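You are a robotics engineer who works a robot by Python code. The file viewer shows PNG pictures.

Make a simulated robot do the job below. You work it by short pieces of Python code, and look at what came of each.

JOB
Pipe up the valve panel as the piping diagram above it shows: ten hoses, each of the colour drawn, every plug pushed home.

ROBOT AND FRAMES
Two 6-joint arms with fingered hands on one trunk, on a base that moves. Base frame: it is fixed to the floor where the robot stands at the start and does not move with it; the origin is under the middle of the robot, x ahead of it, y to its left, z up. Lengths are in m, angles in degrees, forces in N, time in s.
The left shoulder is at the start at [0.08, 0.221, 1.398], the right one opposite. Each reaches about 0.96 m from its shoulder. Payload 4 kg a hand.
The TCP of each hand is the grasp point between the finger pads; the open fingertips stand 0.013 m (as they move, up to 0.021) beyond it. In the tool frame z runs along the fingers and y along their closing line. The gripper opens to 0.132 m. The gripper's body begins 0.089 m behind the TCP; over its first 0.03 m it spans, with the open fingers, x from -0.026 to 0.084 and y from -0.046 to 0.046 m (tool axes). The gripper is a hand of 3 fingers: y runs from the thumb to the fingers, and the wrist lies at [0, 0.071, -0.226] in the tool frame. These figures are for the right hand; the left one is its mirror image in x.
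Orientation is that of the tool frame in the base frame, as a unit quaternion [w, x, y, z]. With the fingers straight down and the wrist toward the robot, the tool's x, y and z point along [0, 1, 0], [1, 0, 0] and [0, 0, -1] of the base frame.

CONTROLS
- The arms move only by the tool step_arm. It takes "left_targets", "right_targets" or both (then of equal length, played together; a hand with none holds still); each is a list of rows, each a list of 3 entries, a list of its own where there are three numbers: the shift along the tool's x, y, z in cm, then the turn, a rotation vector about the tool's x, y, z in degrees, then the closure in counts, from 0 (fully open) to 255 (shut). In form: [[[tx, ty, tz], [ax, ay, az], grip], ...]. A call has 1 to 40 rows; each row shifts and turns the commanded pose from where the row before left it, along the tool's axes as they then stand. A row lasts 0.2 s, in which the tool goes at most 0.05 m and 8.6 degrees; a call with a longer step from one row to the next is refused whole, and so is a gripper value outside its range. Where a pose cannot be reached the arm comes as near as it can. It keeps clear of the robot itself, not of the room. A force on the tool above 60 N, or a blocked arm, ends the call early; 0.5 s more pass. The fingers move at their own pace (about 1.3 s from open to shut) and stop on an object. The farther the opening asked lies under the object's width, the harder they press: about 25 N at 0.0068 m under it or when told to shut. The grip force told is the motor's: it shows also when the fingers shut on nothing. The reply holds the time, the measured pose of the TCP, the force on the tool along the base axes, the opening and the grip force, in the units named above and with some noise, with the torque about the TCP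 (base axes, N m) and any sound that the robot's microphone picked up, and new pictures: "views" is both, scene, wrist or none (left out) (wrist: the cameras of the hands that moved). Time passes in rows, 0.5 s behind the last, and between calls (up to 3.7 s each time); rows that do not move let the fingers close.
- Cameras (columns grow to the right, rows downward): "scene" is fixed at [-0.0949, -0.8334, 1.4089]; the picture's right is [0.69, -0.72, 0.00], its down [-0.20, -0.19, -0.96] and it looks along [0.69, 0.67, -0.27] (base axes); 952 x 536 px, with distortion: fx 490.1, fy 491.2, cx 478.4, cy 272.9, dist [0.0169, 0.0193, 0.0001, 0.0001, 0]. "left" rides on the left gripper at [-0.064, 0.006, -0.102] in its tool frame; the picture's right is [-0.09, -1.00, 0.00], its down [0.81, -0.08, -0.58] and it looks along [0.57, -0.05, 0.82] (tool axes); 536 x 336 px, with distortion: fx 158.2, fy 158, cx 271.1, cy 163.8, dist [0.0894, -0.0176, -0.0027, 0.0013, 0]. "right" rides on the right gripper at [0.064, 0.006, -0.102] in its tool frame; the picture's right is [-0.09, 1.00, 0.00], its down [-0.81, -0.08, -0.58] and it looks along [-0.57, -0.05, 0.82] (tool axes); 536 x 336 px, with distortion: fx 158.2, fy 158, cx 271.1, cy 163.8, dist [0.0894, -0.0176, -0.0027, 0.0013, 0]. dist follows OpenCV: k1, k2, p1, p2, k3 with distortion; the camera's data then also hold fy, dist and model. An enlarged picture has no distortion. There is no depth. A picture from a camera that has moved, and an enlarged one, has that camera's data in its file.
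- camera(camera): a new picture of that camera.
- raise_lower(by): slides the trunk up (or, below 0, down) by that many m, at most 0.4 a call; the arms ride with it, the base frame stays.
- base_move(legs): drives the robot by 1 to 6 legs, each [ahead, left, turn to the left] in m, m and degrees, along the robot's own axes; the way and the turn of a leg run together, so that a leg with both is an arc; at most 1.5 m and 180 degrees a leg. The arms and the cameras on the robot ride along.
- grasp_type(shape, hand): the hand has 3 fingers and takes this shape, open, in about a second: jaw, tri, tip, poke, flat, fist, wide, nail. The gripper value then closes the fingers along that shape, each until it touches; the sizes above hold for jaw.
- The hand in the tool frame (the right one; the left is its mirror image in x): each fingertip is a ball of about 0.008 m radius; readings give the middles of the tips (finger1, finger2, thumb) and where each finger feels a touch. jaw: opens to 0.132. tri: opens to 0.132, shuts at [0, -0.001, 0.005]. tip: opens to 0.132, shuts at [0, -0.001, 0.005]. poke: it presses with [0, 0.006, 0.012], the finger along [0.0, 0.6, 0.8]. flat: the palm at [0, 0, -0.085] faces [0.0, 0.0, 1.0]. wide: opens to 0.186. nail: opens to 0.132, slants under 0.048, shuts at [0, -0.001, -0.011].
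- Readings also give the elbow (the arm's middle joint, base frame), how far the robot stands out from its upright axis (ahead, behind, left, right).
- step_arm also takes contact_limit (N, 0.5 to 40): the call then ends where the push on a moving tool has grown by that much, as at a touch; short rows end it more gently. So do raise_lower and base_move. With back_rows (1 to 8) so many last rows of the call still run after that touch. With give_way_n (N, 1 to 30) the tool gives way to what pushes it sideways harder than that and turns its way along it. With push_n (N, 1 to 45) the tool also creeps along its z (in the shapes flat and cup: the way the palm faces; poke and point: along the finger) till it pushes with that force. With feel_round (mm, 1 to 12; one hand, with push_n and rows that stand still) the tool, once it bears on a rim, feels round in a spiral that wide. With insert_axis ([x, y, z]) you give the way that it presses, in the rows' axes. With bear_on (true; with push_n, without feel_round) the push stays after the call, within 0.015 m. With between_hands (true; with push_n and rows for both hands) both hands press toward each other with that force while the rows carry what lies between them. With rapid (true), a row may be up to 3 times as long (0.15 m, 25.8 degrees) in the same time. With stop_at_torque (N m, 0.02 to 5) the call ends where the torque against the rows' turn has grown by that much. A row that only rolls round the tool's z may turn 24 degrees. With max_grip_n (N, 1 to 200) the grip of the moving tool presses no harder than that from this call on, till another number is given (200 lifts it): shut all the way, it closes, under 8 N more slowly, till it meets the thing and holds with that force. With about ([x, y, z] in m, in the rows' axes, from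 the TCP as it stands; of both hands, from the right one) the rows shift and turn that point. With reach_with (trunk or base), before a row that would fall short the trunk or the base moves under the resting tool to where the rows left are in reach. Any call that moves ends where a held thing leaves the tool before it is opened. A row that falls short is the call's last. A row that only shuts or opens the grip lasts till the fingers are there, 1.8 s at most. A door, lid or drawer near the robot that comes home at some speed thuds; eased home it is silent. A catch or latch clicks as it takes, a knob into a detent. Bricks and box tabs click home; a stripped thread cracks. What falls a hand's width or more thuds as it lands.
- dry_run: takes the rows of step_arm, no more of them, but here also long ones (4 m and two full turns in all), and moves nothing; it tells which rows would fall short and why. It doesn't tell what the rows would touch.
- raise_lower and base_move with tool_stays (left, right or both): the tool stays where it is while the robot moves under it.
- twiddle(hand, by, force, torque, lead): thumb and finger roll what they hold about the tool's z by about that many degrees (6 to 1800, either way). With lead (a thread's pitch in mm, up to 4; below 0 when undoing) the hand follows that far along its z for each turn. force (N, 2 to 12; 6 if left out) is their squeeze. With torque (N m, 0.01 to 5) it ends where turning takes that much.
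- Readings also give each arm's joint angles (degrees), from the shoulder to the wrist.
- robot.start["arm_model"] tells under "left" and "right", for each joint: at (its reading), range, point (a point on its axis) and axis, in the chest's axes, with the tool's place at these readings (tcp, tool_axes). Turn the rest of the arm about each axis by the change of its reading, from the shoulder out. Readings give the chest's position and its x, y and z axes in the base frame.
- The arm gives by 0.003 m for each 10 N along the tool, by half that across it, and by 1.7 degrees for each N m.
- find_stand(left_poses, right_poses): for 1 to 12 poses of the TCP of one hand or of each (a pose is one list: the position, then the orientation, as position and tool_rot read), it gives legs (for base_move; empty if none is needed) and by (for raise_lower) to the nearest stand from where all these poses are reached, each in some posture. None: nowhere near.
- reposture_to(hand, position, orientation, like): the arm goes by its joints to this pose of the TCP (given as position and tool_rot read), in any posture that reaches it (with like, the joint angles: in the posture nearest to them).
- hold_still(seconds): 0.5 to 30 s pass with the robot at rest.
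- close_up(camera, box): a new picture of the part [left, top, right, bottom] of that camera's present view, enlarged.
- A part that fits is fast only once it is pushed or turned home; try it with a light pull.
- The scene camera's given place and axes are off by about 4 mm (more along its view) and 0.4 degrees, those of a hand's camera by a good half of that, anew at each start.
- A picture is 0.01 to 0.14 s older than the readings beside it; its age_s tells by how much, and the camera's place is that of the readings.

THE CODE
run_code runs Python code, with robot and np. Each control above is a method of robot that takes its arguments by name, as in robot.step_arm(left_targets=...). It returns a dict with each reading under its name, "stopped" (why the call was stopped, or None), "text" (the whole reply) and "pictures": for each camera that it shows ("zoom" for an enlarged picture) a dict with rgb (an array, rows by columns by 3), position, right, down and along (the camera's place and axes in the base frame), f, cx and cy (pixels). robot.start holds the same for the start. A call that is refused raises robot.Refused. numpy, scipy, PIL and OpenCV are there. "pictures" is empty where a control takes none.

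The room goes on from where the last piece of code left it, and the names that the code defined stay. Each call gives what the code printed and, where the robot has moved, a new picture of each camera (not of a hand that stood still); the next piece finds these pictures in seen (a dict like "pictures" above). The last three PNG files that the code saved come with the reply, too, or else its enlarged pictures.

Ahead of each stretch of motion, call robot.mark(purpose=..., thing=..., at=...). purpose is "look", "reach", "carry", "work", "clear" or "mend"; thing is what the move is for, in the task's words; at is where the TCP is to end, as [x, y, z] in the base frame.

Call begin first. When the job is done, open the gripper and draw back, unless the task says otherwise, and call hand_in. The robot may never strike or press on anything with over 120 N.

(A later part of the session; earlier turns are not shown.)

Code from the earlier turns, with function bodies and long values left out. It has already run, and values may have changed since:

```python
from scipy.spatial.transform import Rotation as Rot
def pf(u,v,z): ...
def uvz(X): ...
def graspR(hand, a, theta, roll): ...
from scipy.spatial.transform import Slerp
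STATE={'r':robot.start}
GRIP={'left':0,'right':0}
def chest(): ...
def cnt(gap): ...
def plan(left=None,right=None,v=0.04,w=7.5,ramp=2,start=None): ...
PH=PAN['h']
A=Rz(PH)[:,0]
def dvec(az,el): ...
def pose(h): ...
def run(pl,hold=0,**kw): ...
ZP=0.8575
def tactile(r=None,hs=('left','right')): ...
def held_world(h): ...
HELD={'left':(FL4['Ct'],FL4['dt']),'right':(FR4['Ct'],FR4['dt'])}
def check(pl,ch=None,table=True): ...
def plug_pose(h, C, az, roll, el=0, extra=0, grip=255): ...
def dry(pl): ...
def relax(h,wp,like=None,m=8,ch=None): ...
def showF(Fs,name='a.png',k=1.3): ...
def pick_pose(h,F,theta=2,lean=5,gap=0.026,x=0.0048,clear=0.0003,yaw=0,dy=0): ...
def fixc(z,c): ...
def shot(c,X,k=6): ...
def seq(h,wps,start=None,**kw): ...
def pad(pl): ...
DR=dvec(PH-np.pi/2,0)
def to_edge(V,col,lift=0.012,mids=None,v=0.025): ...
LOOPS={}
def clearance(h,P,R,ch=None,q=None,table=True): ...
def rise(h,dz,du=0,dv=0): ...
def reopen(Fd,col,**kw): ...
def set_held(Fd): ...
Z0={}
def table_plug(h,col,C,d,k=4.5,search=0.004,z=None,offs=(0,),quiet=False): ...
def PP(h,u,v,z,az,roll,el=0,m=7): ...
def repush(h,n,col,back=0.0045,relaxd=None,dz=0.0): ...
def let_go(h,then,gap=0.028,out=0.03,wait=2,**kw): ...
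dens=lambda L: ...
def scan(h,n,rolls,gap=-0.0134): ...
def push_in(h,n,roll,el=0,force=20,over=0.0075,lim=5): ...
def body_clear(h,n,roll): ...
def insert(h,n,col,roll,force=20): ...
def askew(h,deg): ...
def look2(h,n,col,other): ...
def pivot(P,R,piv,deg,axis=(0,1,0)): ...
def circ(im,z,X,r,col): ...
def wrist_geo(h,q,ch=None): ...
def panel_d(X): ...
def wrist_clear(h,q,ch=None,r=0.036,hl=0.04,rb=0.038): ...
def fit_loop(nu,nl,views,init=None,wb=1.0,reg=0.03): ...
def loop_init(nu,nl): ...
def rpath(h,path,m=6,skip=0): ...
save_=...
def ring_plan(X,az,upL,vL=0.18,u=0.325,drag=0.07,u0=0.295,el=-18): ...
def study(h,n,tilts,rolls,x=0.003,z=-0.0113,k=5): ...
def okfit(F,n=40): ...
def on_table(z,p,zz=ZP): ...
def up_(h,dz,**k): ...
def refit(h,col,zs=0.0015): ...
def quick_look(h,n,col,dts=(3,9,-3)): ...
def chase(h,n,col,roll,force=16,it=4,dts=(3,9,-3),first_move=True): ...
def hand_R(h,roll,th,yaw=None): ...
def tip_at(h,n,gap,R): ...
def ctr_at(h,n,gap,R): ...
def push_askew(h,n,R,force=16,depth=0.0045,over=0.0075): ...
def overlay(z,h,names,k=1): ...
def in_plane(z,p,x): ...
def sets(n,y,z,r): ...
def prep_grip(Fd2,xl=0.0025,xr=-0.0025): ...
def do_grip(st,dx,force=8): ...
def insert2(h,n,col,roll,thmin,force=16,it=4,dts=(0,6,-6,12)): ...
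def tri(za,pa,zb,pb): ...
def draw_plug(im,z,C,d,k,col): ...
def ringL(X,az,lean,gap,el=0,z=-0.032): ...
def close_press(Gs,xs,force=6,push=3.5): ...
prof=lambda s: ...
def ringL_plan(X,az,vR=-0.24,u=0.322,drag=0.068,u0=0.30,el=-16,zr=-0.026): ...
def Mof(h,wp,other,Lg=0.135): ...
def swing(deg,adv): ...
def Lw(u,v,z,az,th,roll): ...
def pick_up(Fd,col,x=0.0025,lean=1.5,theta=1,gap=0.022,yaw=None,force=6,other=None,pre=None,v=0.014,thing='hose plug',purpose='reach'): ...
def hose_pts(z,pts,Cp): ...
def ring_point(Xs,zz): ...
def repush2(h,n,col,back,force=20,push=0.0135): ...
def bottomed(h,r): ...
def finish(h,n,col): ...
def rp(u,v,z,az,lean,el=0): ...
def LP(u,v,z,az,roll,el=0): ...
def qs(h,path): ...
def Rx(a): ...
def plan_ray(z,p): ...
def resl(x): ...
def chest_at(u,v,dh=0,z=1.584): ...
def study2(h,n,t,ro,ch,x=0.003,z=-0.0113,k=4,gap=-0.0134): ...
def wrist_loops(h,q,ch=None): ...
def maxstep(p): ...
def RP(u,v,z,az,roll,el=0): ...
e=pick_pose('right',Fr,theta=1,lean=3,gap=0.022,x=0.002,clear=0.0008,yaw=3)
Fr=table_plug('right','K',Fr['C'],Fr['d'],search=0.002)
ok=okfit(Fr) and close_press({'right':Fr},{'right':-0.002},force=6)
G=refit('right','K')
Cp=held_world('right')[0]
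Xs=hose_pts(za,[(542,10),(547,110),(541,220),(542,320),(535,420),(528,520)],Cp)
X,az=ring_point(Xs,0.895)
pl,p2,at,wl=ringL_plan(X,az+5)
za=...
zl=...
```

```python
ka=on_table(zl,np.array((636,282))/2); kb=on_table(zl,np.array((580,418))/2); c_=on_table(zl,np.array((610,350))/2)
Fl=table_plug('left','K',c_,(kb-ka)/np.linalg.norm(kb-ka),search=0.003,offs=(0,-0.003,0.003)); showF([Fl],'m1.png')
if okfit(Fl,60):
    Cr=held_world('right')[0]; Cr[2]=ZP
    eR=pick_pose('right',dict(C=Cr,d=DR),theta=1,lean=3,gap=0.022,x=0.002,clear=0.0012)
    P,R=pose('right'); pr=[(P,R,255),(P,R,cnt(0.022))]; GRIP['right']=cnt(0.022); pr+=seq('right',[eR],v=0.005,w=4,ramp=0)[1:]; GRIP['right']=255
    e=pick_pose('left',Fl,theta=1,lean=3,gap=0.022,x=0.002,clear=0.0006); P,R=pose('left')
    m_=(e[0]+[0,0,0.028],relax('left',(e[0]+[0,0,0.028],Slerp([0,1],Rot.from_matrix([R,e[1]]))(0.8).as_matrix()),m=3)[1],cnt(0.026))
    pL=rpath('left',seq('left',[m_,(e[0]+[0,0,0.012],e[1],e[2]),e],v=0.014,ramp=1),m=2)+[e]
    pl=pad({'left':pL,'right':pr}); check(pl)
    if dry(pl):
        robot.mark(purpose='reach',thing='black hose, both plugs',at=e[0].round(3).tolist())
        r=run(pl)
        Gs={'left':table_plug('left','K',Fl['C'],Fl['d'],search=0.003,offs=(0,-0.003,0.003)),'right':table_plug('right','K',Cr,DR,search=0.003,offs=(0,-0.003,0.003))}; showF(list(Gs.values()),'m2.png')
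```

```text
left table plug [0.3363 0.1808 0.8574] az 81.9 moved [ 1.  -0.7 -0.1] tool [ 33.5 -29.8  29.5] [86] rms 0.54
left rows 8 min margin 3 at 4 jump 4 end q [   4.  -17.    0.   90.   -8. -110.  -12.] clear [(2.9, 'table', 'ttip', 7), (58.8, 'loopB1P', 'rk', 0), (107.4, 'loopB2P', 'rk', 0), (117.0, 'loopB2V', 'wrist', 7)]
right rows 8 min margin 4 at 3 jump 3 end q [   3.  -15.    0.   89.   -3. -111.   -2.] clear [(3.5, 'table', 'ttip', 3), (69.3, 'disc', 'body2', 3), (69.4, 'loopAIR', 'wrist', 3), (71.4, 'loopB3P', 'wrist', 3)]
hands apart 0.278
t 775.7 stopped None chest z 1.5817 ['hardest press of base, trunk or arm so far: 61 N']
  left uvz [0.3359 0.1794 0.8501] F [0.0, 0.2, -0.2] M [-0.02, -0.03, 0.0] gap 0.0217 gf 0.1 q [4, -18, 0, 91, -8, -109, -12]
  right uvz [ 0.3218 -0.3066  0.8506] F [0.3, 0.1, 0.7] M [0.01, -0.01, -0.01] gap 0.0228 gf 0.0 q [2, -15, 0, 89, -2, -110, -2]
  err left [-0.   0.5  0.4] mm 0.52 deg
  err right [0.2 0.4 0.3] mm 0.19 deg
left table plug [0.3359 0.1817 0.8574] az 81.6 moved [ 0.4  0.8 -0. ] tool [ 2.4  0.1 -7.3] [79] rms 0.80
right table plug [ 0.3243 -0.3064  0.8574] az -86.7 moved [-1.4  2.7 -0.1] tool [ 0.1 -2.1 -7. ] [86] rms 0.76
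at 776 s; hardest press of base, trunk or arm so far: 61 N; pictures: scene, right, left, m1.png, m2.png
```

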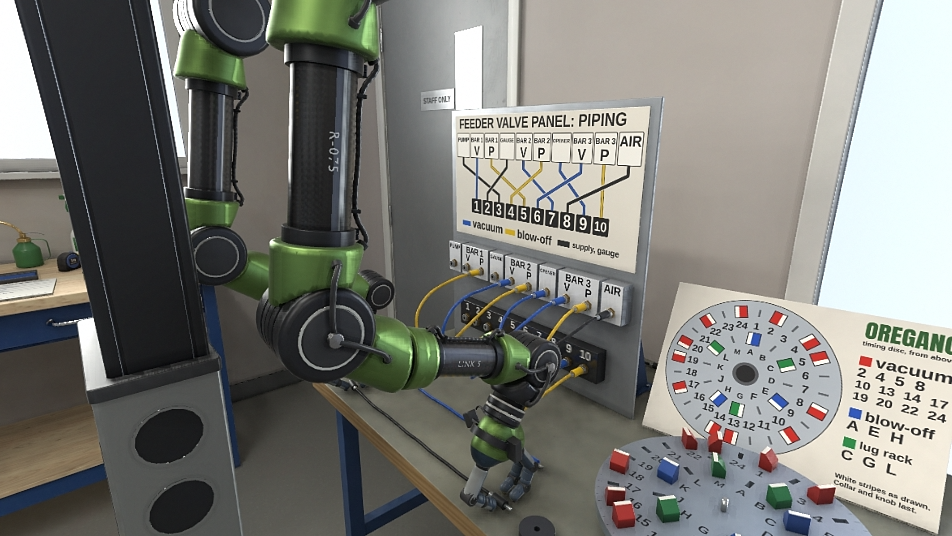

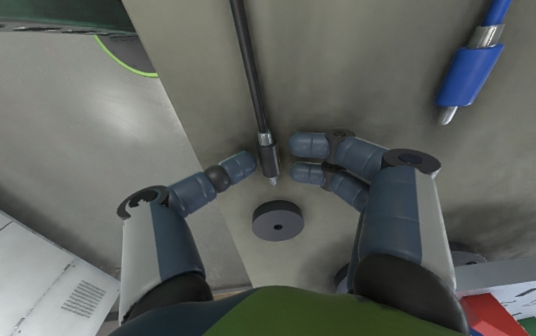

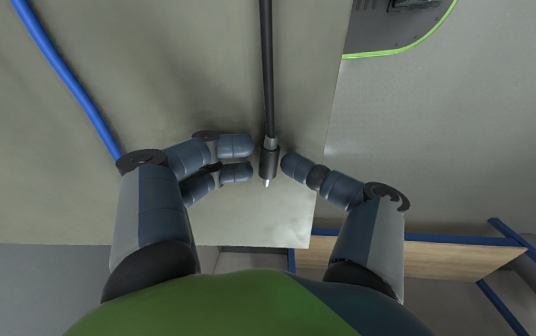

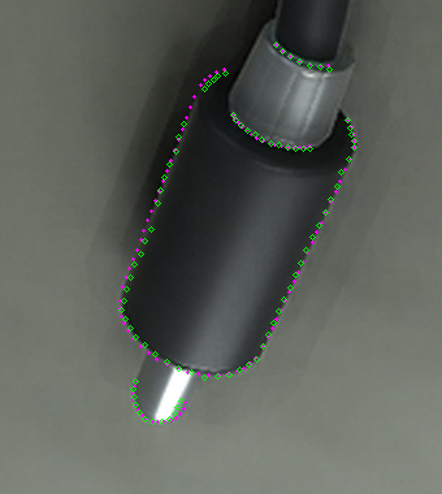

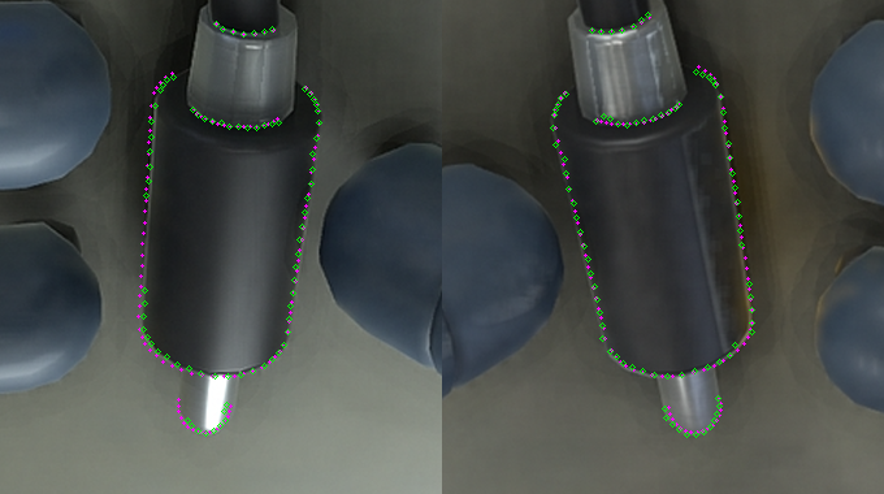

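```python
for t in(4,8):
    for ro in(40,46,52,58): study2('right','PUMP',t,ro,chest(),k=4)
```

```text
right PUMP 4 40 no ik
right PUMP 4 46 no ik
right PUMP 4 52 m 17 [-40, 55, 0, 19, 7, -63, -50] [(6.6, 'sB1V', 'tp'), (9.0, 'upblock', 'fdj'), (20.7, 'pB1P', 'body1'), (24.6, 'sB1P', 'body1')] (21.2, 'plate', 'wcyl')
right PUMP 4 58 m 24 [-39, 50, 0, 26, 13, -62, -53] [(7.2, 'sB1V', 'tp'), (9.0, 'upblock', 'fdj'), (10.1, 'pB1P', 'body1'), (15.4, 'sB1P', 'body1')] (21.8, 'plate', 'wcyl')
right PUMP 8 40 no ik
right PUMP 8 46 m 21 [-43, 54, 0, 23, 0, -68, -42] [(9.4, 'upblock', 'fdj'), (10.0, 'sB1V', 'tp'), (28.2, 'pB1P', 'tp'), (32.5, 'sB1P', 'tp')] (35.5, 'plate', 'wcyl')
right PUMP 8 52 m 29 [-41, 48, 0, 31, 5, -67, -45] [(9.4, 'upblock', 'fdj'), (10.0, 'sB1V', 'tp'), (20.6, 'pB1P', 'body1'), (25.1, 'loopB1P', 'body1')] (35.8, 'plate', 'wcyl')
right PUMP 8 58 m 33 [-40, 45, 0, 35, 10, -64, -48] [(9.4, 'upblock', 'fdj'), (10.1, 'pB1P', 'body1'), (10.4, 'sB1V', 'tp'), (14.6, 'loopB1P', 'body1')] (36.2, 'plate', 'wcyl')
at 776 s; hardest press of base, trunk or arm so far: 61 N; pictures: none, as the robot has not moved
```

```python
ok=close_press(Gs,{'left':0.002,'right':-0.002},force=6); G2=[refit(h,'K') for h in('left','right')]; showF(G2,'m2.png'); print(ok)
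if ok:
    Fd=to_edge({'left':0.180,'right':0.180-0.487},'K',lift=0.005)
    if Fd: showF(list(Fd.values()),'m1.png')
```

```text
t 777.9 stopped None chest z 1.5818 ['left_mean force: [-0.85, 0.01, 2.75]', 'right_mean force: [-0.25, 0.19, 1.81]', 'hardest press of base, trunk or arm so far: 61 N']
  left uvz [0.3363 0.1798 0.8487] F [-1.0, 0.0, 2.7] M [-0.03, 0.03, 0.0] gap 0.0116 gf 5.9 q [4, -18, 0, 90, -8, -109, -12]
  right uvz [ 0.3237 -0.3041  0.8482] F [-0.3, 1.4, 1.7] M [-0.02, 0.0, 0.02] gap 0.0118 gf 6.3 q [2, -16, 0, 89, -2, -110, -2]
  left gf 5.9 gap 0.0116 touch [[-0.0102, 0.0068, -0.0105], [0.0117, 0.0061, -0.0115], [-0.0011, -0.0092, -0.0097]]
  right gf 6.3 gap 0.0118 touch [[0.0105, 0.0066, -0.0104], [-0.0117, 0.0067, -0.0104], [0.001, -0.0073, -0.0113]]
[[[-0.0118, 0.0129, -0.0113], [0.012, 0.0117, -0.0107], [0.0001, -0.0146, -0.0128]], [[0.0119, 0.012, -0.0107], [-0.0118, 0.0126, -0.011], [0.0001, -0.014, -0.013]]]
left [ 3.6 -0.5 -6.8] tilt -0.5 yaw -4.1 rms 0.69 [56]
right [-2.5  0.4 -8.4] tilt 0.7 yaw 2.9 rms 0.64 [61]
True
left rows 6 min margin 6 at 0 jump 6 end q [  7. -34.   0. 102.  -4. -84.  -3.] clear [(1.9, 'table', 'ttip', 0), (60.1, 'loopB1P', 'wrist', 0), (119.1, 'loopB2V', 'wrist', 0), (140.4, 'loopB2P', 'rk', 0)]
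right rows 6 min margin 4 at 0 jump 6 end q [  1. -34.   0. 102.  -2. -84.   3.] clear [(1.4, 'table', 'ttip', 0), (68.8, 'loopAIR', 'wrist', 0), (70.2, 'loopB3P', 'wrist', 0), (71.7, 'disc', 'body2', 0)]
hands apart 0.302
t 780.3 stopped None chest z 1.5833 ['hardest press of base, trunk or arm so far: 61 N']
  left uvz [0.3735 0.1763 0.8512] F [0.0, 0.1, -0.6] M [-0.02, -0.01, -0.01] gap 0.0115 gf 6.4 q [7, -34, 0, 102, -4, -83, -3]
  right uvz [ 0.3737 -0.3048  0.8501] F [-0.3, -0.6, 1.1] M [-0.02, -0.03, 0.03] gap 0.0113 gf 5.9 q [0, -34, 0, 102, -2, -83, 3]
  err left [-0.1 -0.5 -0.6] mm 0.15 deg
  err right [-0.1  0.2  0.1] mm 0.14 deg
  left gf 6.4 gap 0.0115 touch [[-0.0103, 0.0062, -0.0104], [0.0105, 0.0057, -0.0114], [0.0, -0.0072, -0.0123]]
  right gf 5.9 gap 0.0113 touch [[0.0109, 0.0057, -0.0107], [-0.0115, 0.0061, -0.0103], [-0.0002, -0.0071, -0.0113]]
left table plug [0.3771 0.1793 0.8575] az 96.1 moved [-0.4 -0.7  0. ] tool [ 3.4 -0.7 -7.1] [59] rms 0.54
right table plug [ 0.3771 -0.3071  0.8575] az -89.7 moved [-0.3 -0.   0. ] tool [-2.8  0.  -8. ] [58] rms 0.70
at 780 s; hardest press of base, trunk or arm so far: 61 N; pictures: scene, right, left, m2.png, m1.png
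```

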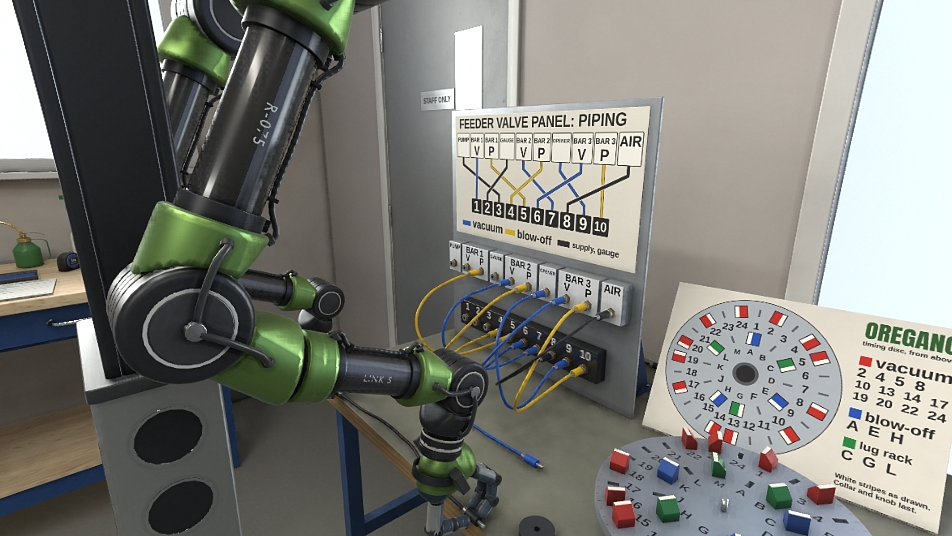

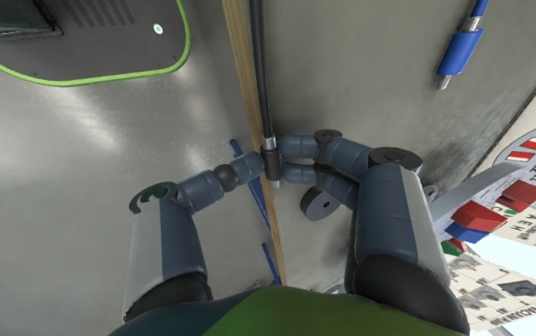

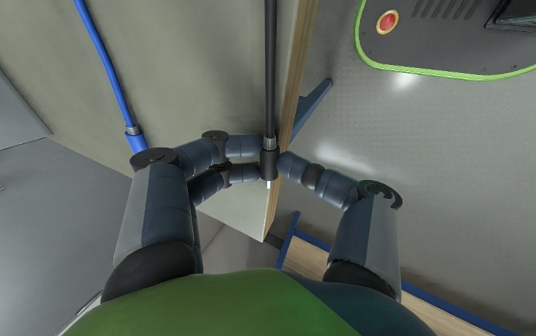

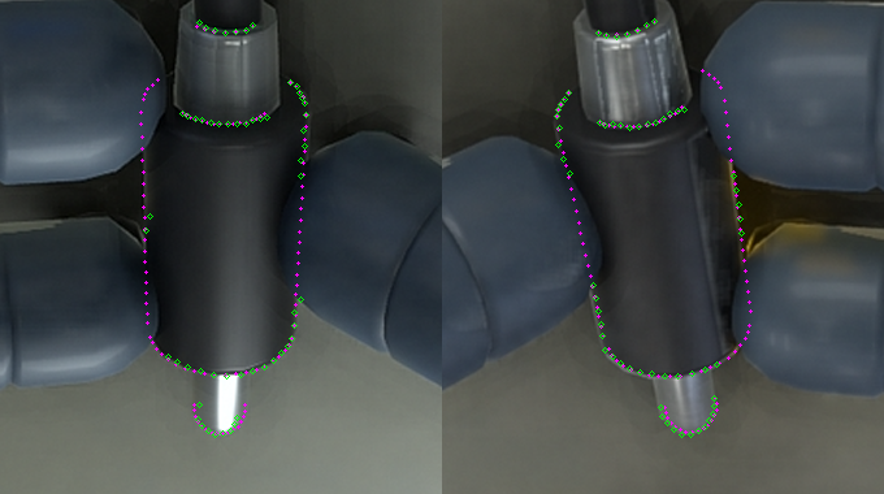

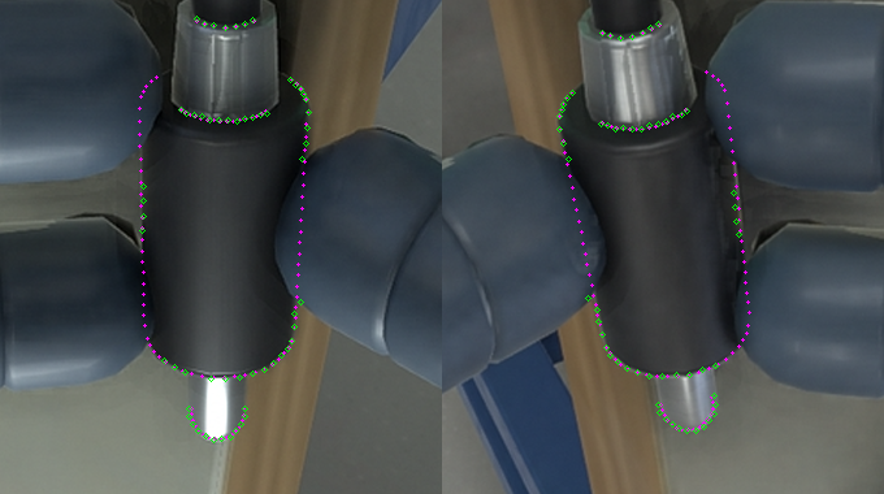

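```python
Fd['left']['d']=dvec(PH+np.radians(92.5),0)
Fd2=reopen(Fd,'K',x=0.0028,theta={'left':8.5,'right':8},z={'left':-0.0102,'right':-0.0108},lean=26)
Gs=list(Fd2.values())
if all(okfit(G) for G in Gs) and all(abs(G['Ct'][1])<0.0035 for G in Gs):
    st,dx=prep_grip(Fd2,0.003,-0.003); ok=do_grip(st,dx,force=6.5); print(ok)
    Gs+= [refit(h,'K') for h in('left','right')]
showF(Gs,'m1.png',0.9)
```

```text
t 782.5 stopped None chest z 1.5833 ['hardest press of base, trunk or arm so far: 61 N']
  left uvz [0.3719 0.1782 0.8478] F [-1.4, -0.2, -0.7] M [0.03, 0.02, 0.01] gap 0.0198 gf 0.1 q [-3, -35, 0, 101, -5, -80, 12]
  right uvz [ 0.3714 -0.3057  0.8468] F [-0.6, -1.0, 0.2] M [0.01, 0.0, -0.02] gap 0.0196 gf 0.0 q [-9, -35, 0, 100, -4, -81, 14]
  err left [-0.1  0.  -0.2] mm 0.28 deg
  err right [ 0.2  0.  -0.7] mm 0.28 deg
left table plug [0.3755 0.1786 0.8573] az 96.8 moved [ 0.6 -0.7 -0.2] tool [  2.   1. -10.] [87] rms 0.78
right table plug [ 0.3797 -0.3066  0.8573] az -94.1 moved [-3.4  0.9 -0.2] tool [ -2.6  -2.8 -12.9] [89] rms 0.91
  left gf 6.5 gap 0.0111 touch [[-0.0097, 0.0089, -0.0123], [0.011, 0.007, -0.0101], [0.0015, -0.0072, -0.0129]]
  right gf 7.1 gap 0.0104 touch [[0.0104, 0.0082, -0.0124], [-0.0114, 0.0071, -0.012], [-0.0003, -0.0068, -0.0107]]
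True
left [ 4.4  0.6 -9.9] tilt 7.9 yaw -4.2 rms 0.42 [62]
right [ -3.6   0.5 -10.8] tilt 5.2 yaw -3.3 rms 0.54 [64]
at 784 s; hardest press of base, trunk or arm so far: 61 N; pictures: scene, right, left, m1.png
```

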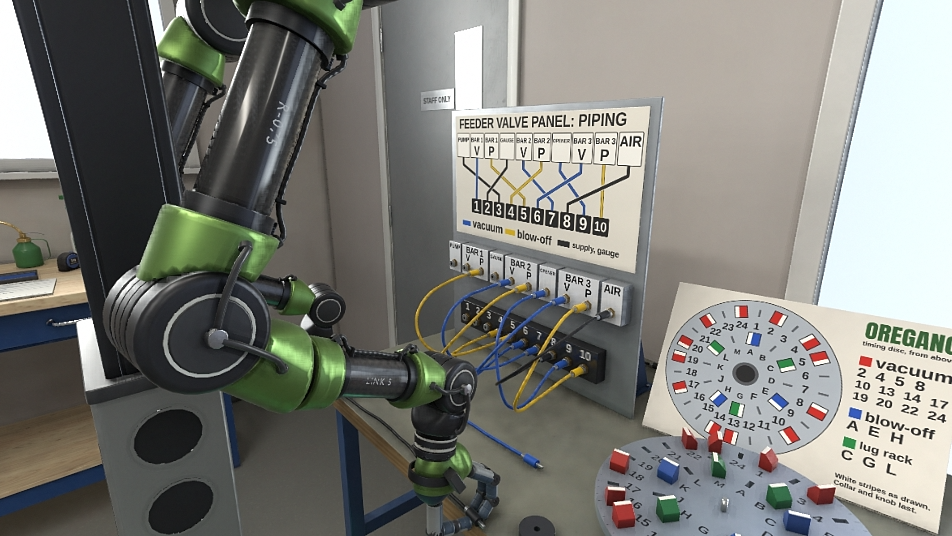

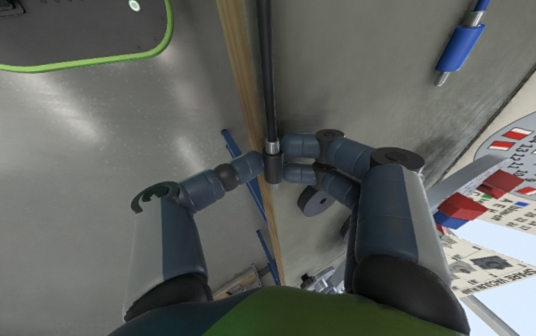

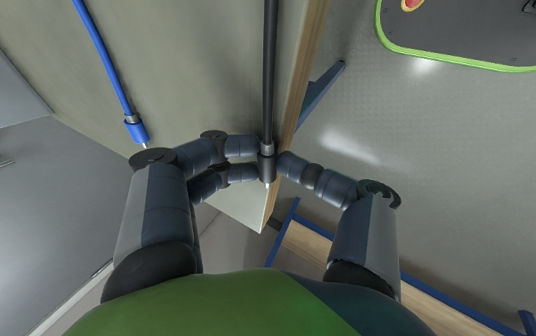

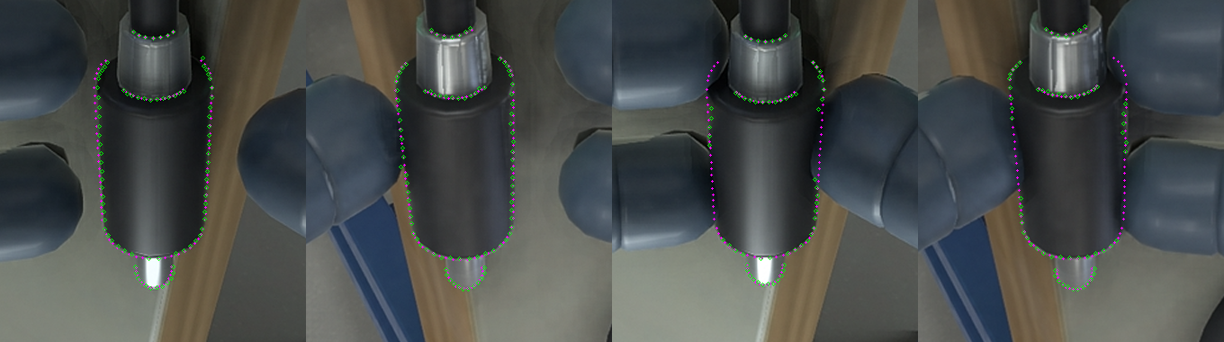

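```python
for h in('left','right'): Z0[h]=HELD[h][0][2]
R3=hand_R('left',60,10)
wl=[rise('left',0.012,0.001,-0.002),PP('left',0.35,0.19,0.915,84,27,10),PP('left',0.275,0.205,0.928,64,29,12),PP('left',0.19,0.20,0.925,38,38,8),PP('left',0.115,0.16,0.927,12,53,3),tip_at('left','3',0.02,R3),tip_at('left','3',0.008,R3)]
wr=[rise('right',0.010,0.001,0.004),PP('right',0.36,-0.27,0.885,-92,24,4),PP('right',0.345,-0.235,0.888,-96,22,5),PP('right',0.335,-0.20,0.888,-102,20,6),PP('right',0.33,-0.18,0.886,-106,20,6),PP('right',0.325,-0.172,0.885,-108,20,6),PP('right',0.324,-0.171,0.885,-108,20,6)]
pl=plan(left=wl,right=wr,v=0.03); check(pl); Q=qs('left',pl['left']); print([wrist_loops('left',q_)[0][0] for q_ in Q][-8:],wrist_clear('left',Q[-1])[0])
if dry(pl):
    robot.mark(purpose='carry',thing='black hose to socket 3',at=wl[-1][0].round(3).tolist())
    r=run(pl); tactile()
    if not r['stopped'] and 'leant' not in r['text']: ok=insert2('left','3','K',60,10,force=18)
    tactile()
```

```text
left rows 19 min margin 25 at 4 jump 12 end q [  14.   16.    0.   58.   23.  -69. -106.] clear [(3.8, 'table', 'rtip', 0), (19.7, 'loopB1P', 'rk', 12), (20.4, 's3', 'ftip', 19), (21.2, 'loopB2P', 'rtip', 18)]
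right rows 19 min margin 15 at 10 jump 6 end q [-39. -15.   0.  93.  10. -99.  58.] clear [(3.0, 'table', 'rtip', 0), (71.0, 'loopAIR', 'rk', 19), (74.2, 'loopB3P', 'fk', 19), (74.8, 'loopOPEN', 'rk', 19)]
hands apart 0.221
[np.float64(99.4), np.float64(93.5), np.float64(87.2), np.float64(79.0), np.float64(63.6), np.float64(52.8), np.float64(54.6), np.float64(56.0)] (np.float64(35.8), 'sPUMP', 'wball')
t 789.1 stopped None chest z 1.5838 ['hardest press of base, trunk or arm so far: 61 N']
  left uvz [0.0373 0.1017 0.9266] F [-0.2, -0.4, -0.2] M [-0.05, 0.02, 0.03] gap 0.011 gf 6.6 q [14, 15, 0, 59, 23, -70, -106]
  right uvz [ 0.3201 -0.1705  0.8738] F [0.3, -0.4, 0.4] M [0.0, 0.01, 0.02] gap 0.0104 gf 6.2 q [-40, -15, 0, 94, 11, -99, 58]
  err left [-0.2  1.3 -1.8] mm 0.31 deg
  err right [ 0.4  0.1 -0.4] mm 0.37 deg
  left gf 6.6 gap 0.011 touch [[-0.0087, 0.0082, -0.0115], [0.0117, 0.0071, -0.0105], [0.0003, -0.0067, -0.0134]]
  right gf 6.2 gap 0.0104 touch [[0.0108, 0.0082, -0.0112], [-0.0109, 0.0068, -0.0118], [-0.0006, -0.0067, -0.0118]]
left anchor [0.8 0.8 0.4] [ 4.6  0.2 -9.5] tilt 11.2 yaw -3.3 rms 0.43 [54] dev 3.4
left 3 tip u,v,z mm [ 7.4  0.4 -2.4] az -1.5 el -0.2
  turn 1.5 wrist 18
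790.1 None [-1.9  1.   0.3] 0.011
790.7 None [-4.6  0.8  0.3] 0.011 lat 8.672529482931301e-06
t 792.2 stopped None chest z 1.5843 ['heard: snap', 'hardest press of base, trunk or arm so far: 61 N']
  left uvz [0.0154 0.099  0.9281] F [-15.5, 0.3, 2.7] M [-0.05, -0.17, 0.11] gap 0.0107 gf 18.6 q [13, 19, 0, 53, 23, -67, -105]
  left gf 18.6 gap 0.0107 touch [[-0.0105, 0.008, -0.013], [0.0147, 0.0069, -0.0091], [0.0019, -0.0074, -0.0143]]
left 3 tip u,v,z mm [-13.6  -2.5  -1.5] az -0.1 el -0.2
in 3
  left gf 18.6 gap 0.0107 touch [[-0.0105, 0.008, -0.013], [0.0147, 0.0069, -0.0091], [0.0019, -0.0074, -0.0143]]
  right gf 6.1 gap 0.01 touch [[0.0108, 0.0072, -0.0122], [-0.0108, 0.0055, -0.0118], [-0.0002, -0.0064, -0.0115]]
at 792 s; hardest press of base, trunk or arm so far: 61 N; pictures: scene, right, left, m2.png
```

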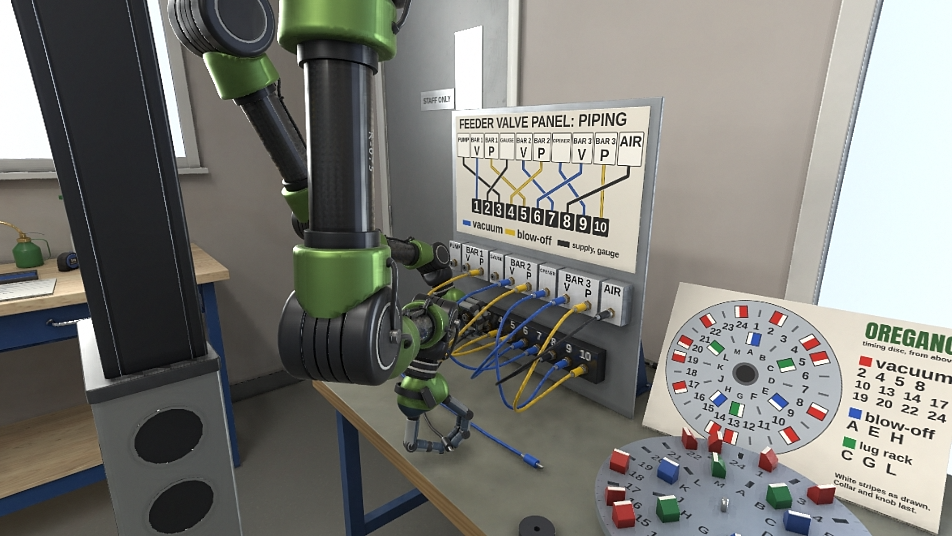

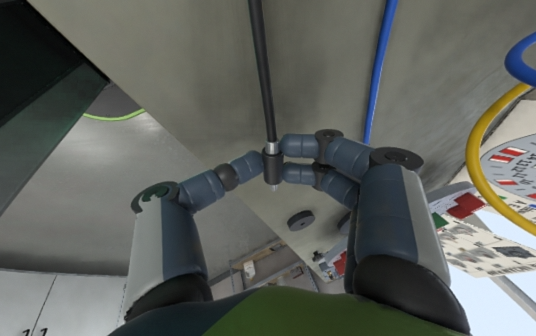

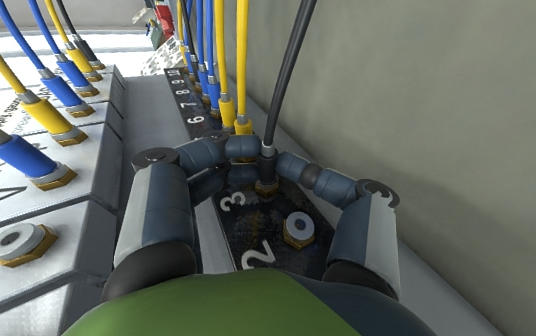

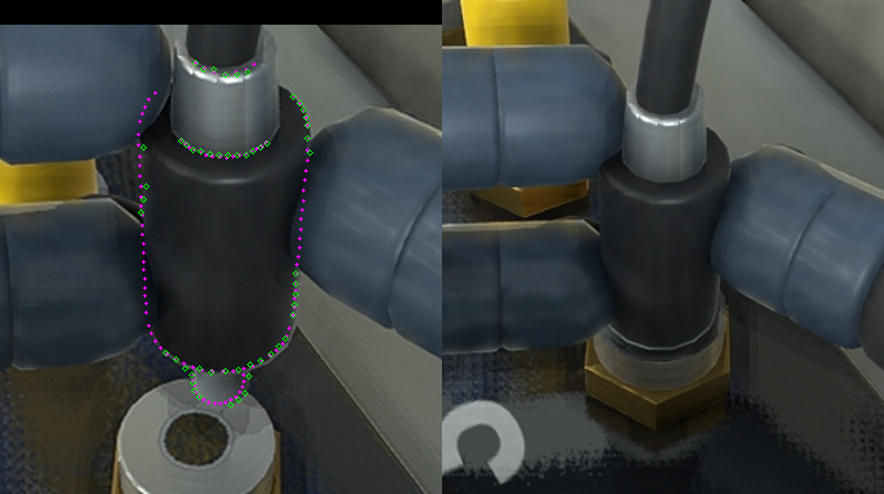

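```python
G=refit('right','K'); Z0['right']=(Z0['right']+HELD['right'][0][2])/2
RB=hand_R('right',53,8)
wr=[PP('right',0.335,-0.08,0.90,-100,22,6),PP('right',0.325,0.03,0.96,-85,27,15,m=5),PP('right',0.27,0.14,1.05,-55,36,20,m=5),PP('right',0.165,0.228,1.088,-18,48,8,m=4),tip_at('right','PUMP',0.025,RB),tip_at('right','PUMP',0.008,RB)]
pr=rpath('right',seq('right',wr,v=0.03),m=3)
wl=[(pf(0.045,0.19,0.955),graspR('left',A,16,64),cnt(0.03)),(pf(0.10,0.29,0.965),graspR('left',dvec(PH+np.radians(10),0),14,40),cnt(0.03)),(pf(0.19,0.44,0.99),graspR('left',dvec(PH+np.radians(45),0),8,14),cnt(0.03))]
wl=[relax('left',x_,m=6) for x_ in wl]
pL=rpath('left',let_go('left',wl,gap=0.026,v=0.034,w=7),m=4,skip=4)
pl=pad({'left':pL,'right':[pr[0]]*4+pr}); check(pl); print(dry(pl),maxstep(pL),maxstep(pr))
Q=qs('right',pl['right'])
for i,x_ in enumerate(pl['right']):
    if i>10: print(i,uvz(x_[0]),Q[i].round(0),clearance('right',x_[0],x_[1],q=Q[i])[:3])
Q=qs('left',pl['left'])
for i,x_ in enumerate(pl['left'][:12]): print(i,uvz(x_[0]),[c for c in clearance('left',x_[0],x_[1],q=Q[i]) if c[2] not in('wrist','flange2')][:3],wrist_clear('left',Q[i])[0])
```

```text
right [ -4.2   0.2 -10.7] tilt 3.4 yaw -3.2 rms 0.28 [63]
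left rows 29 min margin 21 at 18 jump 8 end q [ 39.   5.   0.  93. -27. -94. -83.] clear [(-3.3, 's3', 'ftip', 0), (-2.4, 'p3', 'rtip', 0), (-1.9, 'sPUMP', 'wrist', 0), (3.5, 'lowblock', 'ftip', 0)]
right rows 29 min margin 3 at 14 jump 10 end q [-43.  42.   0.  42.   4. -69. -45.] clear [(15.9, 'loopB1P', 'tk', 25), (19.8, 'sPUMP', 'ftip', 29), (22.1, 'table', 'ttip', 0), (22.8, 'pB1P', 'body1', 29)]
hands apart 0.106
right hand would fall short: row 16, 17, 18 (row 16: the arm would meet the other arm; short by 0.006 m and 1.0 degrees; the last pose is in reach with the trunk moved by -0.1 m; with reach_with the robot looks for a place from which the rows are in reach)
left fingertips at the last pose, as now bent (base frame): [[0.59, 0.3, 1.002], [0.607, 0.316, 1.007], [0.583, 0.327, 0.999]]
right fingertips at the last pose, as now bent (base frame): [[0.716, 0.125, 1.083], [0.739, 0.12, 1.086], [0.727, 0.105, 1.063]]
False (np.float64(6.705978760204832), np.float64(0.03256557217265483)) (np.float64(7.253989078974994), np.float64(0.029011032200210327))
11 [ 0.3278 -0.007   0.924 ] [ -65.    0.    0.   86.    7. -106.   67.] [(70.4, 'table', 'ttip'), (73.1, 'loopB2V', 'fk'), (81.1, 'loopB2P', 'fk')]
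12 [0.3235 0.0169 0.9399] [ -67.    4.    0.   84.    5. -109.   66.] [(74.7, 'loopB2V', 'fk'), (83.3, 'loopB2P', 'fm1'), (85.8, 'table', 'ttip')]
13 [0.3184 0.0404 0.956 ] [ -69.    7.    0.   83.    2. -111.   63.] [(82.7, 'loopB2V', 'fm1'), (88.3, 'loopB2P', 'fdj'), (93.8, 'loopB1P', 'rm1')]
14 [0.3113 0.0624 0.9736] [ -71.    8.    0.   84.   -2. -112.   58.] [(88.3, 'loopB1P', 'rdj'), (90.3, 'loopB2V', 'fdj'), (99.9, 'loopB2P', 'fdj')]
15 [0.3023 0.0831 0.9918] [ -72.    9.    0.   85.   -6. -112.   53.] [(86.2, 'loopB1P', 'rdj'), (100.2, 'loopB2V', 'fdj'), (114.0, 'loopB2P', 'ftip')]
16 [0.2916 0.1032 1.0098] [ -73.   10.    0.   86.  -10. -112.   47.] [(84.4, 'loopB1P', 'fdj'), (111.5, 'loopB2V', 'ftip'), (127.4, 'loopB2P', 'ftip')]
17 [0.2792 0.1233 1.0266] [ -73.   12.    0.   86.  -14. -112.   40.] [(83.4, 'loopB1P', 'fdj'), (121.3, 'loopB2V', 'ftip'), (141.9, 'loopB2P', 'ttip')]
18 [0.2652 0.1436 1.0402] [ -73.   13.    0.   86.  -19. -110.   32.] [(80.0, 'loopB1P', 'ftip'), (133.0, 'loopB2V', 'ftip'), (150.8, 'loopB2P', 'tdj')]
19 [0.2507 0.163  1.0506] [ -71.   13.    0.   87.  -19. -107.   24.] [(76.9, 'loopB1P', 'ftip'), (131.9, 'loopB2V', 'tk'), (151.0, 'loopB2P', 'tk')]
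20 [0.2344 0.183  1.0606] [ -68.   14.    0.   87.  -18. -104.   15.] [(74.1, 'loopB1P', 'ttip'), (128.1, 'loopB2V', 'tk'), (152.3, 'loopB2P', 'tk')]
21 [0.2164 0.2021 1.0693] [ -66.   16.    0.   87.  -17. -101.    6.] [(69.6, 'loopB1P', 'tdj'), (126.6, 'loopB2V', 'tk'), (156.6, 'loopB2P', 'tk')]
22 [0.1966 0.2189 1.0759] [-62.  18.   0.  85. -15. -97.  -3.] [(57.0, 'loopB1P', 'tk'), (126.6, 'loopB2V', 'tk'), (162.6, 'pB1P', 'ftip')]
23 [0.1751 0.232  1.0796] [-59.  20.   0.  83. -12. -92. -12.] [(40.0, 'loopB1P', 'tk'), (127.1, 'loopB2V', 'tk'), (150.4, 'pB1P', 'ftip')]
24 [0.1496 0.2412 1.0791] [-55.  22.   0.  78.  -8. -88. -21.] [(23.8, 'loopB1P', 'tk'), (122.1, 'pB1P', 'tk'), (123.4, 'loopB2V', 'body1')]
25 [0.122  0.2492 1.075 ] [-51.  26.   0.  71.  -5. -84. -27.] [(15.9, 'loopB1P', 'tk'), (93.5, 'pB1P', 'tk'), (106.1, 'sPUMP', 'ftip')]
26 [0.0942 0.2558 1.0703] [-48.  30.   0.  63.  -1. -79. -33.] [(21.8, 'loopB1P', 'tk'), (68.3, 'pB1P', 'tk'), (77.4, 'sPUMP', 'ftip')]
27 [0.0658 0.2608 1.067 ] [-45.  36.   0.  53.   2. -74. -40.] [(24.7, 'loopB1P', 'troot'), (41.0, 'pB1P', 'body1'), (48.6, 'sPUMP', 'ftip')]
28 [0.0466 0.2626 1.0666] [-43.  40.   0.  45.   4. -71. -44.] [(23.6, 'loopB1P', 'body1'), (26.8, 'pB1P', 'body1'), (29.3, 'sPUMP', 'ftip')]
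29 [0.0369 0.2623 1.0666] [-43.  42.   0.  42.   4. -69. -45.] [(19.8, 'sPUMP', 'ftip'), (22.8, 'pB1P', 'body1'), (22.9, 'loopB1P', 'body1')]
0 [0.007  0.099  0.9281] [(-3.3, 's3', 'ftip'), (-2.4, 'p3', 'rtip'), (3.5, 'lowblock', 'ftip')] (np.float64(9.6), 'sPUMP', 'wball')
1 [0.0154 0.099  0.9281] [(-1.8, 'p3', 'ftip'), (0.0, 's3', 'ftip'), (12.0, 'lowblock', 'ftip')] (np.float64(17.8), 'sPUMP', 'wball')
2 [0.0174 0.0998 0.9286] [(-1.8, 'p3', 'ftip'), (1.8, 's3', 'ftip'), (14.0, 'lowblock', 'ftip')] (np.float64(19.5), 'sPUMP', 'wball')
3 [0.0174 0.1007 0.9291] [(-1.7, 'p3', 'ftip'), (1.8, 's3', 'ftip'), (14.0, 'lowblock', 'ftip')] (np.float64(19.2), 'sPUMP', 'wball')
4 [0.0195 0.1095 0.9351] [(2.4, 'p3', 'rtip'), (6.7, 's3', 'ftip'), (14.1, 's2', 'tdj')] (np.float64(19.7), 'sPUMP', 'wball')
5 [0.0244 0.1286 0.944 ] [(18.0, 's2', 'ttip'), (18.3, 'p3', 'rtip'), (19.9, 's1', 'tk')] (np.float64(25.8), 'sPUMP', 'wball')
6 [0.0337 0.159  0.9506] [(28.6, 's2', 'ftip'), (29.2, 's1', 'tdj'), (30.5, 'lowblock', 'ftip')] (np.float64(51.0), 'sPUMP', 'wball')
7 [0.0448 0.1894 0.9549] [(38.6, 's1', 'ftip'), (41.7, 'lowblock', 'ftip'), (49.5, 'sB1V', 'fk')] (np.float64(83.3), 'sPUMP', 'wball')
8 [0.0576 0.2172 0.9581] [(54.5, 'lowblock', 'ftip'), (54.8, 's1', 'ftip'), (60.2, 'sPUMP', 'fk')] (np.float64(104.4), 'sPUMP', 'wball')
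9 [0.0723 0.2437 0.9605] [(67.1, 'sPUMP', 'fk'), (70.6, 'lowblock', 'fd'), (75.2, 'upblock', 'fk')] (np.float64(124.0), 'upblock', 'wcyl')
10 [0.0878 0.2694 0.9628] [(79.5, 'sPUMP', 'fk'), (88.6, 'upblock', 'fk'), (89.1, 'lowblock', 'fdj')] (np.float64(141.2), 'upblock', 'wcyl')
11 [0.1027 0.2948 0.9656] [(93.8, 'sPUMP', 'fk'), (101.0, 'upblock', 'fk'), (106.1, 'table', 'tdj')] (np.float64(156.9), 'upblock', 'wcyl')
at 792 s; hardest press of base, trunk or arm so far: 61 N; pictures: scene, 1938_zoom.png
```

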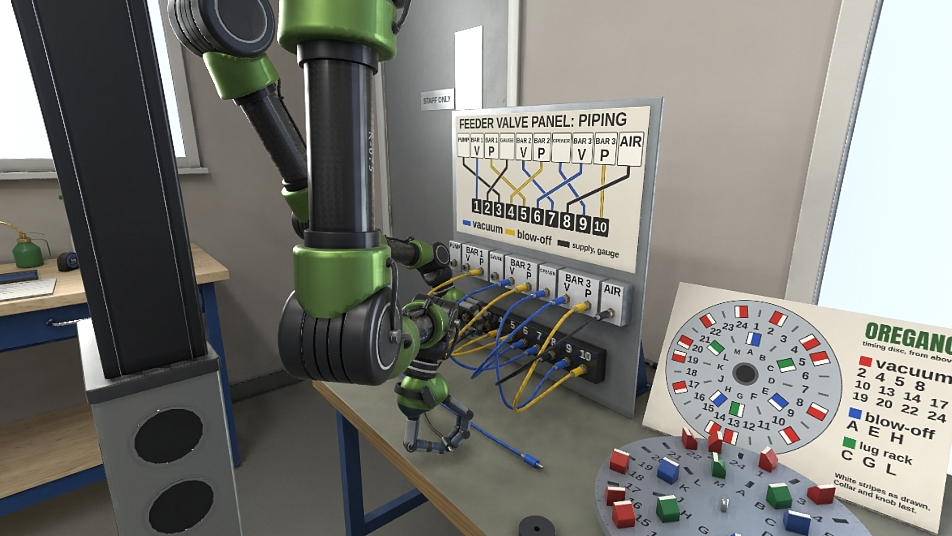

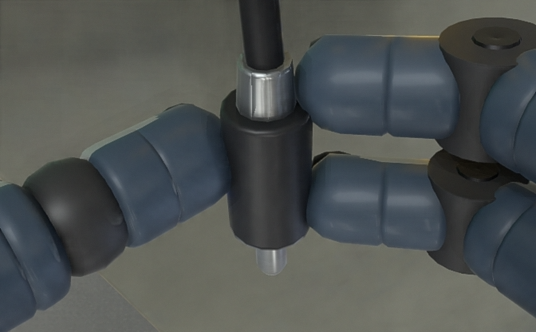

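```python
wr=[PP('right',0.325,-0.08,0.905,-96,22,6),PP('right',0.305,0.025,0.965,-72,28,15,m=5),PP('right',0.25,0.135,1.05,-40,40,18,m=5),PP('right',0.16,0.23,1.09,-12,50,6,m=4),tip_at('right','PUMP',0.025,RB),tip_at('right','PUMP',0.008,RB)]
pr=rpath('right',seq('right',wr,v=0.03),m=3)
pl=pad({'left':pL,'right':[pr[0]]*4+pr}); check(pl); print(maxstep(pr), qs('right',pr)[:,0].min())
if dry(pl):
    robot.mark(purpose='carry',thing='black hose to PUMP',at=pr[-1][0].round(3).tolist())
    r=run(pl,max_grip_n=6.5); tactile(hs=['right'])
    if not r['stopped'] and 'leant' not in r['text'] and r['right_finger_gap']>0.007: ok=insert2('right','PUMP','K',53,7,force=18)
    zs=shot('scene',pf(0.12,0.1,0.98),2.6); save_(zs,'m1.png',1.2)
```

```text
left rows 28 min margin 21 at 18 jump 8 end q [ 39.   5.   0.  93. -27. -94. -83.] clear [(-3.3, 's3', 'ftip', 0), (-2.4, 'p3', 'rtip', 0), (-1.9, 'sPUMP', 'wrist', 0), (3.5, 'lowblock', 'ftip', 0)]
right rows 28 min margin 4 at 14 jump 10 end q [-43.  42.   0.  42.   4. -69. -45.] clear [(16.2, 'loopB1P', 'tk', 24), (19.8, 'sPUMP', 'ftip', 28), (22.1, 'table', 'ttip', 0), (22.8, 'pB1P', 'body1', 28)]
hands apart 0.107
(np.float64(7.245637750870677), np.float64(0.02918874407396099)) -70.14679331861204
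t 799.1 stopped None chest z 1.5829 ['hardest press of base, trunk or arm so far: 61 N']
  left uvz [0.192  0.4408 0.9898] F [-0.3, -0.4, 0.1] M [0.02, 0.02, 0.04] gap 0.03 gf 0.1 q [40, 3, 0, 95, -26, -94, -84]
  right uvz [0.0365 0.2636 1.0663] F [-0.3, -0.2, -0.5] M [0.0, 0.03, 0.0] gap 0.0102 gf 7.1 q [-43, 40, 0, 46, 4, -71, -44]
  err left [-1.9  1.  -0.2] mm 0.43 deg
  err right [ 0.6  1.3 -0.3] mm 0.30 deg
  right gf 7.1 gap 0.0102 touch [[0.0109, 0.0065, -0.0118], [-0.0118, 0.0067, -0.0121], [0.0001, -0.007, -0.0104]]
right anchor [ 0.6 -0.5  0.9] [ -4.    0.3 -10.6] tilt 5.6 yaw -2.5 rms 0.35 [56] dev 2.3
right PUMP tip u,v,z mm [7.  2.  0.3] az -1.6 el 2.1
  turn 1.4 wrist 35
800.1 None [-1.4 -0.1 -0.5] 0.0103
800.9 None [-3.4  1.5  0.2] 0.0103 lat 0.0006514444631595535
t 802.2 stopped None chest z 1.5825 ['heard: snap', 'hardest press of base, trunk or arm so far: 61 N']
  right uvz [0.0162 0.2616 1.0666] F [-15.9, 2.7, 0.6] M [-0.06, -0.24, -0.09] gap 0.0102 gf 17.9 q [-41, 46, 0, 34, 6, -67, -47]
  right gf 17.9 gap 0.0102 touch [[0.0113, 0.0067, -0.0114], [-0.0138, 0.0092, -0.011], [0.0003, -0.0074, -0.012]]
right PUMP tip u,v,z mm [-12.9   1.1  -1.4] az 0.0 el -0.1
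in PUMP
at 802 s; hardest press of base, trunk or arm so far: 61 N; pictures: scene, right, left, m2.png, m1.png
```

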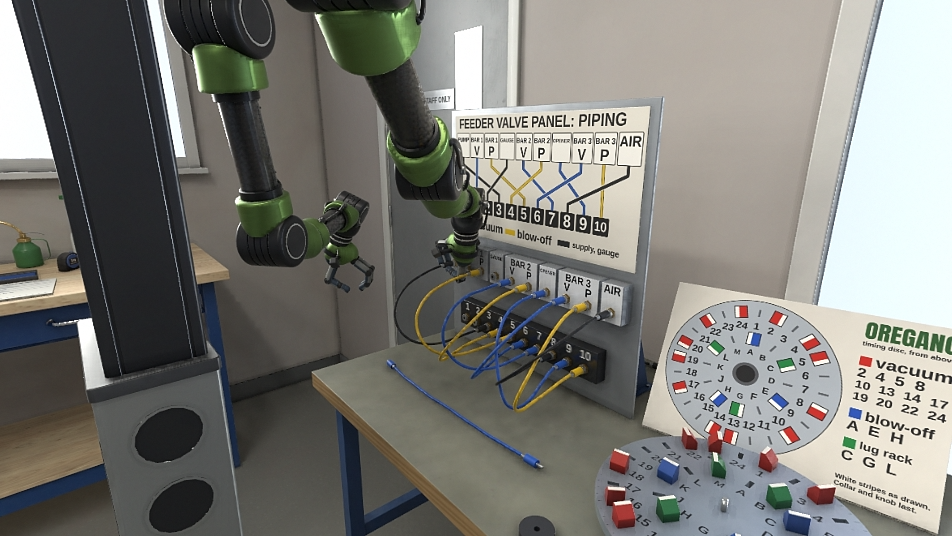

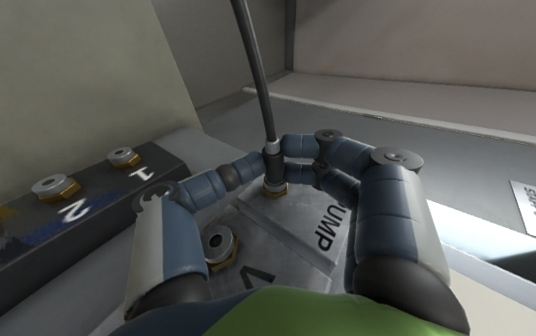

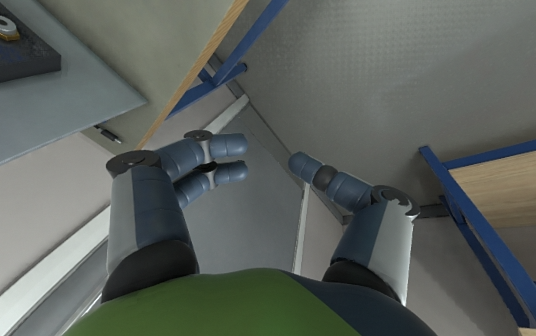

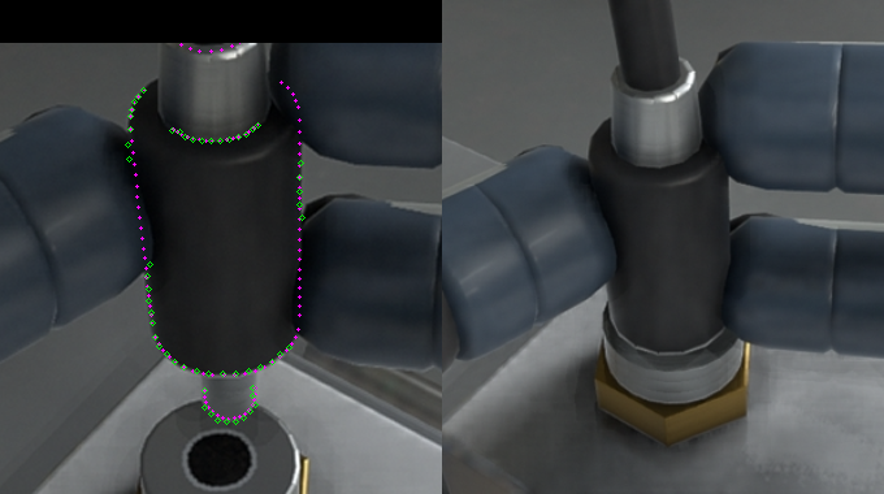

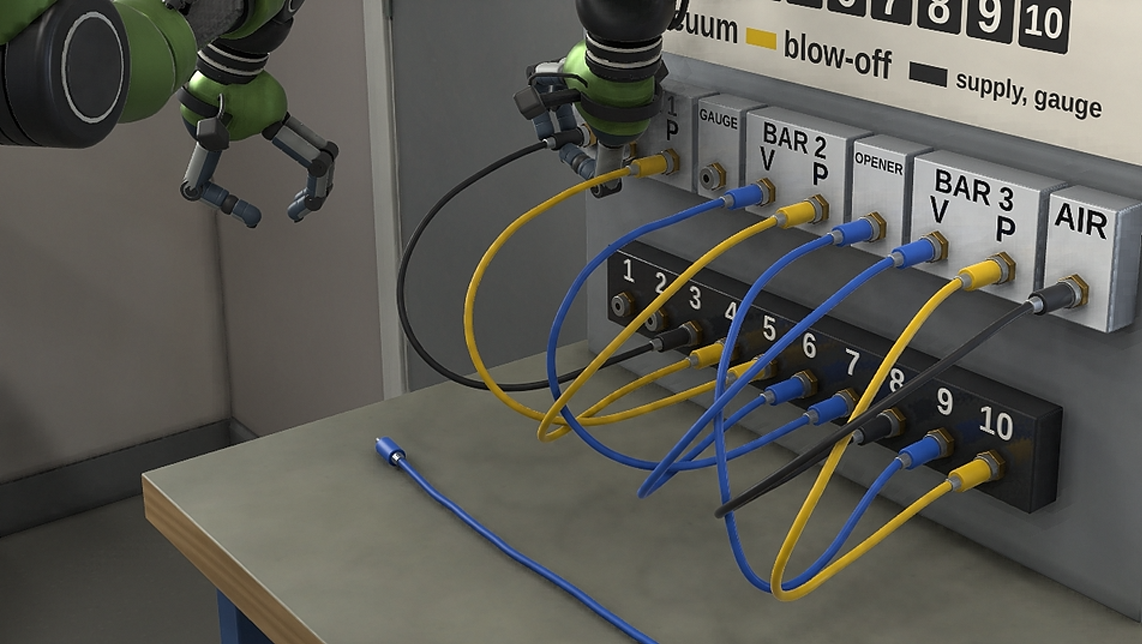

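```python
pts=np.array([(653,347),(600,367),(550,384),(500,388),(450,376),(415,343),(400,295),(408,245),(440,203),(490,167),(547,143)])/1.2
LOOPS['PUMP']=dens(fit_loop('PUMP','3',[(zs,pts)],init=loop_init('PUMP','3')))
zf=fixc(robot.camera(camera='left')['pictures']['left'],'left'); save_(zf,'m1.png',2.4)
Ck3=on_table(zf,(110,135)); print(uvz(Ck3))
zk=shot('left',Ck3,4); save_(zk,'m2.png',2)
```

```text
PUMP cost 31.3 apex [0.193 0.222 0.957] lowest [0.146 0.149 0.916] v range 0.11 0.264
[-0.2177  0.276   0.8575]
at 802 s; hardest press of base, trunk or arm so far: 61 N; pictures: m1.png, m2.png
```

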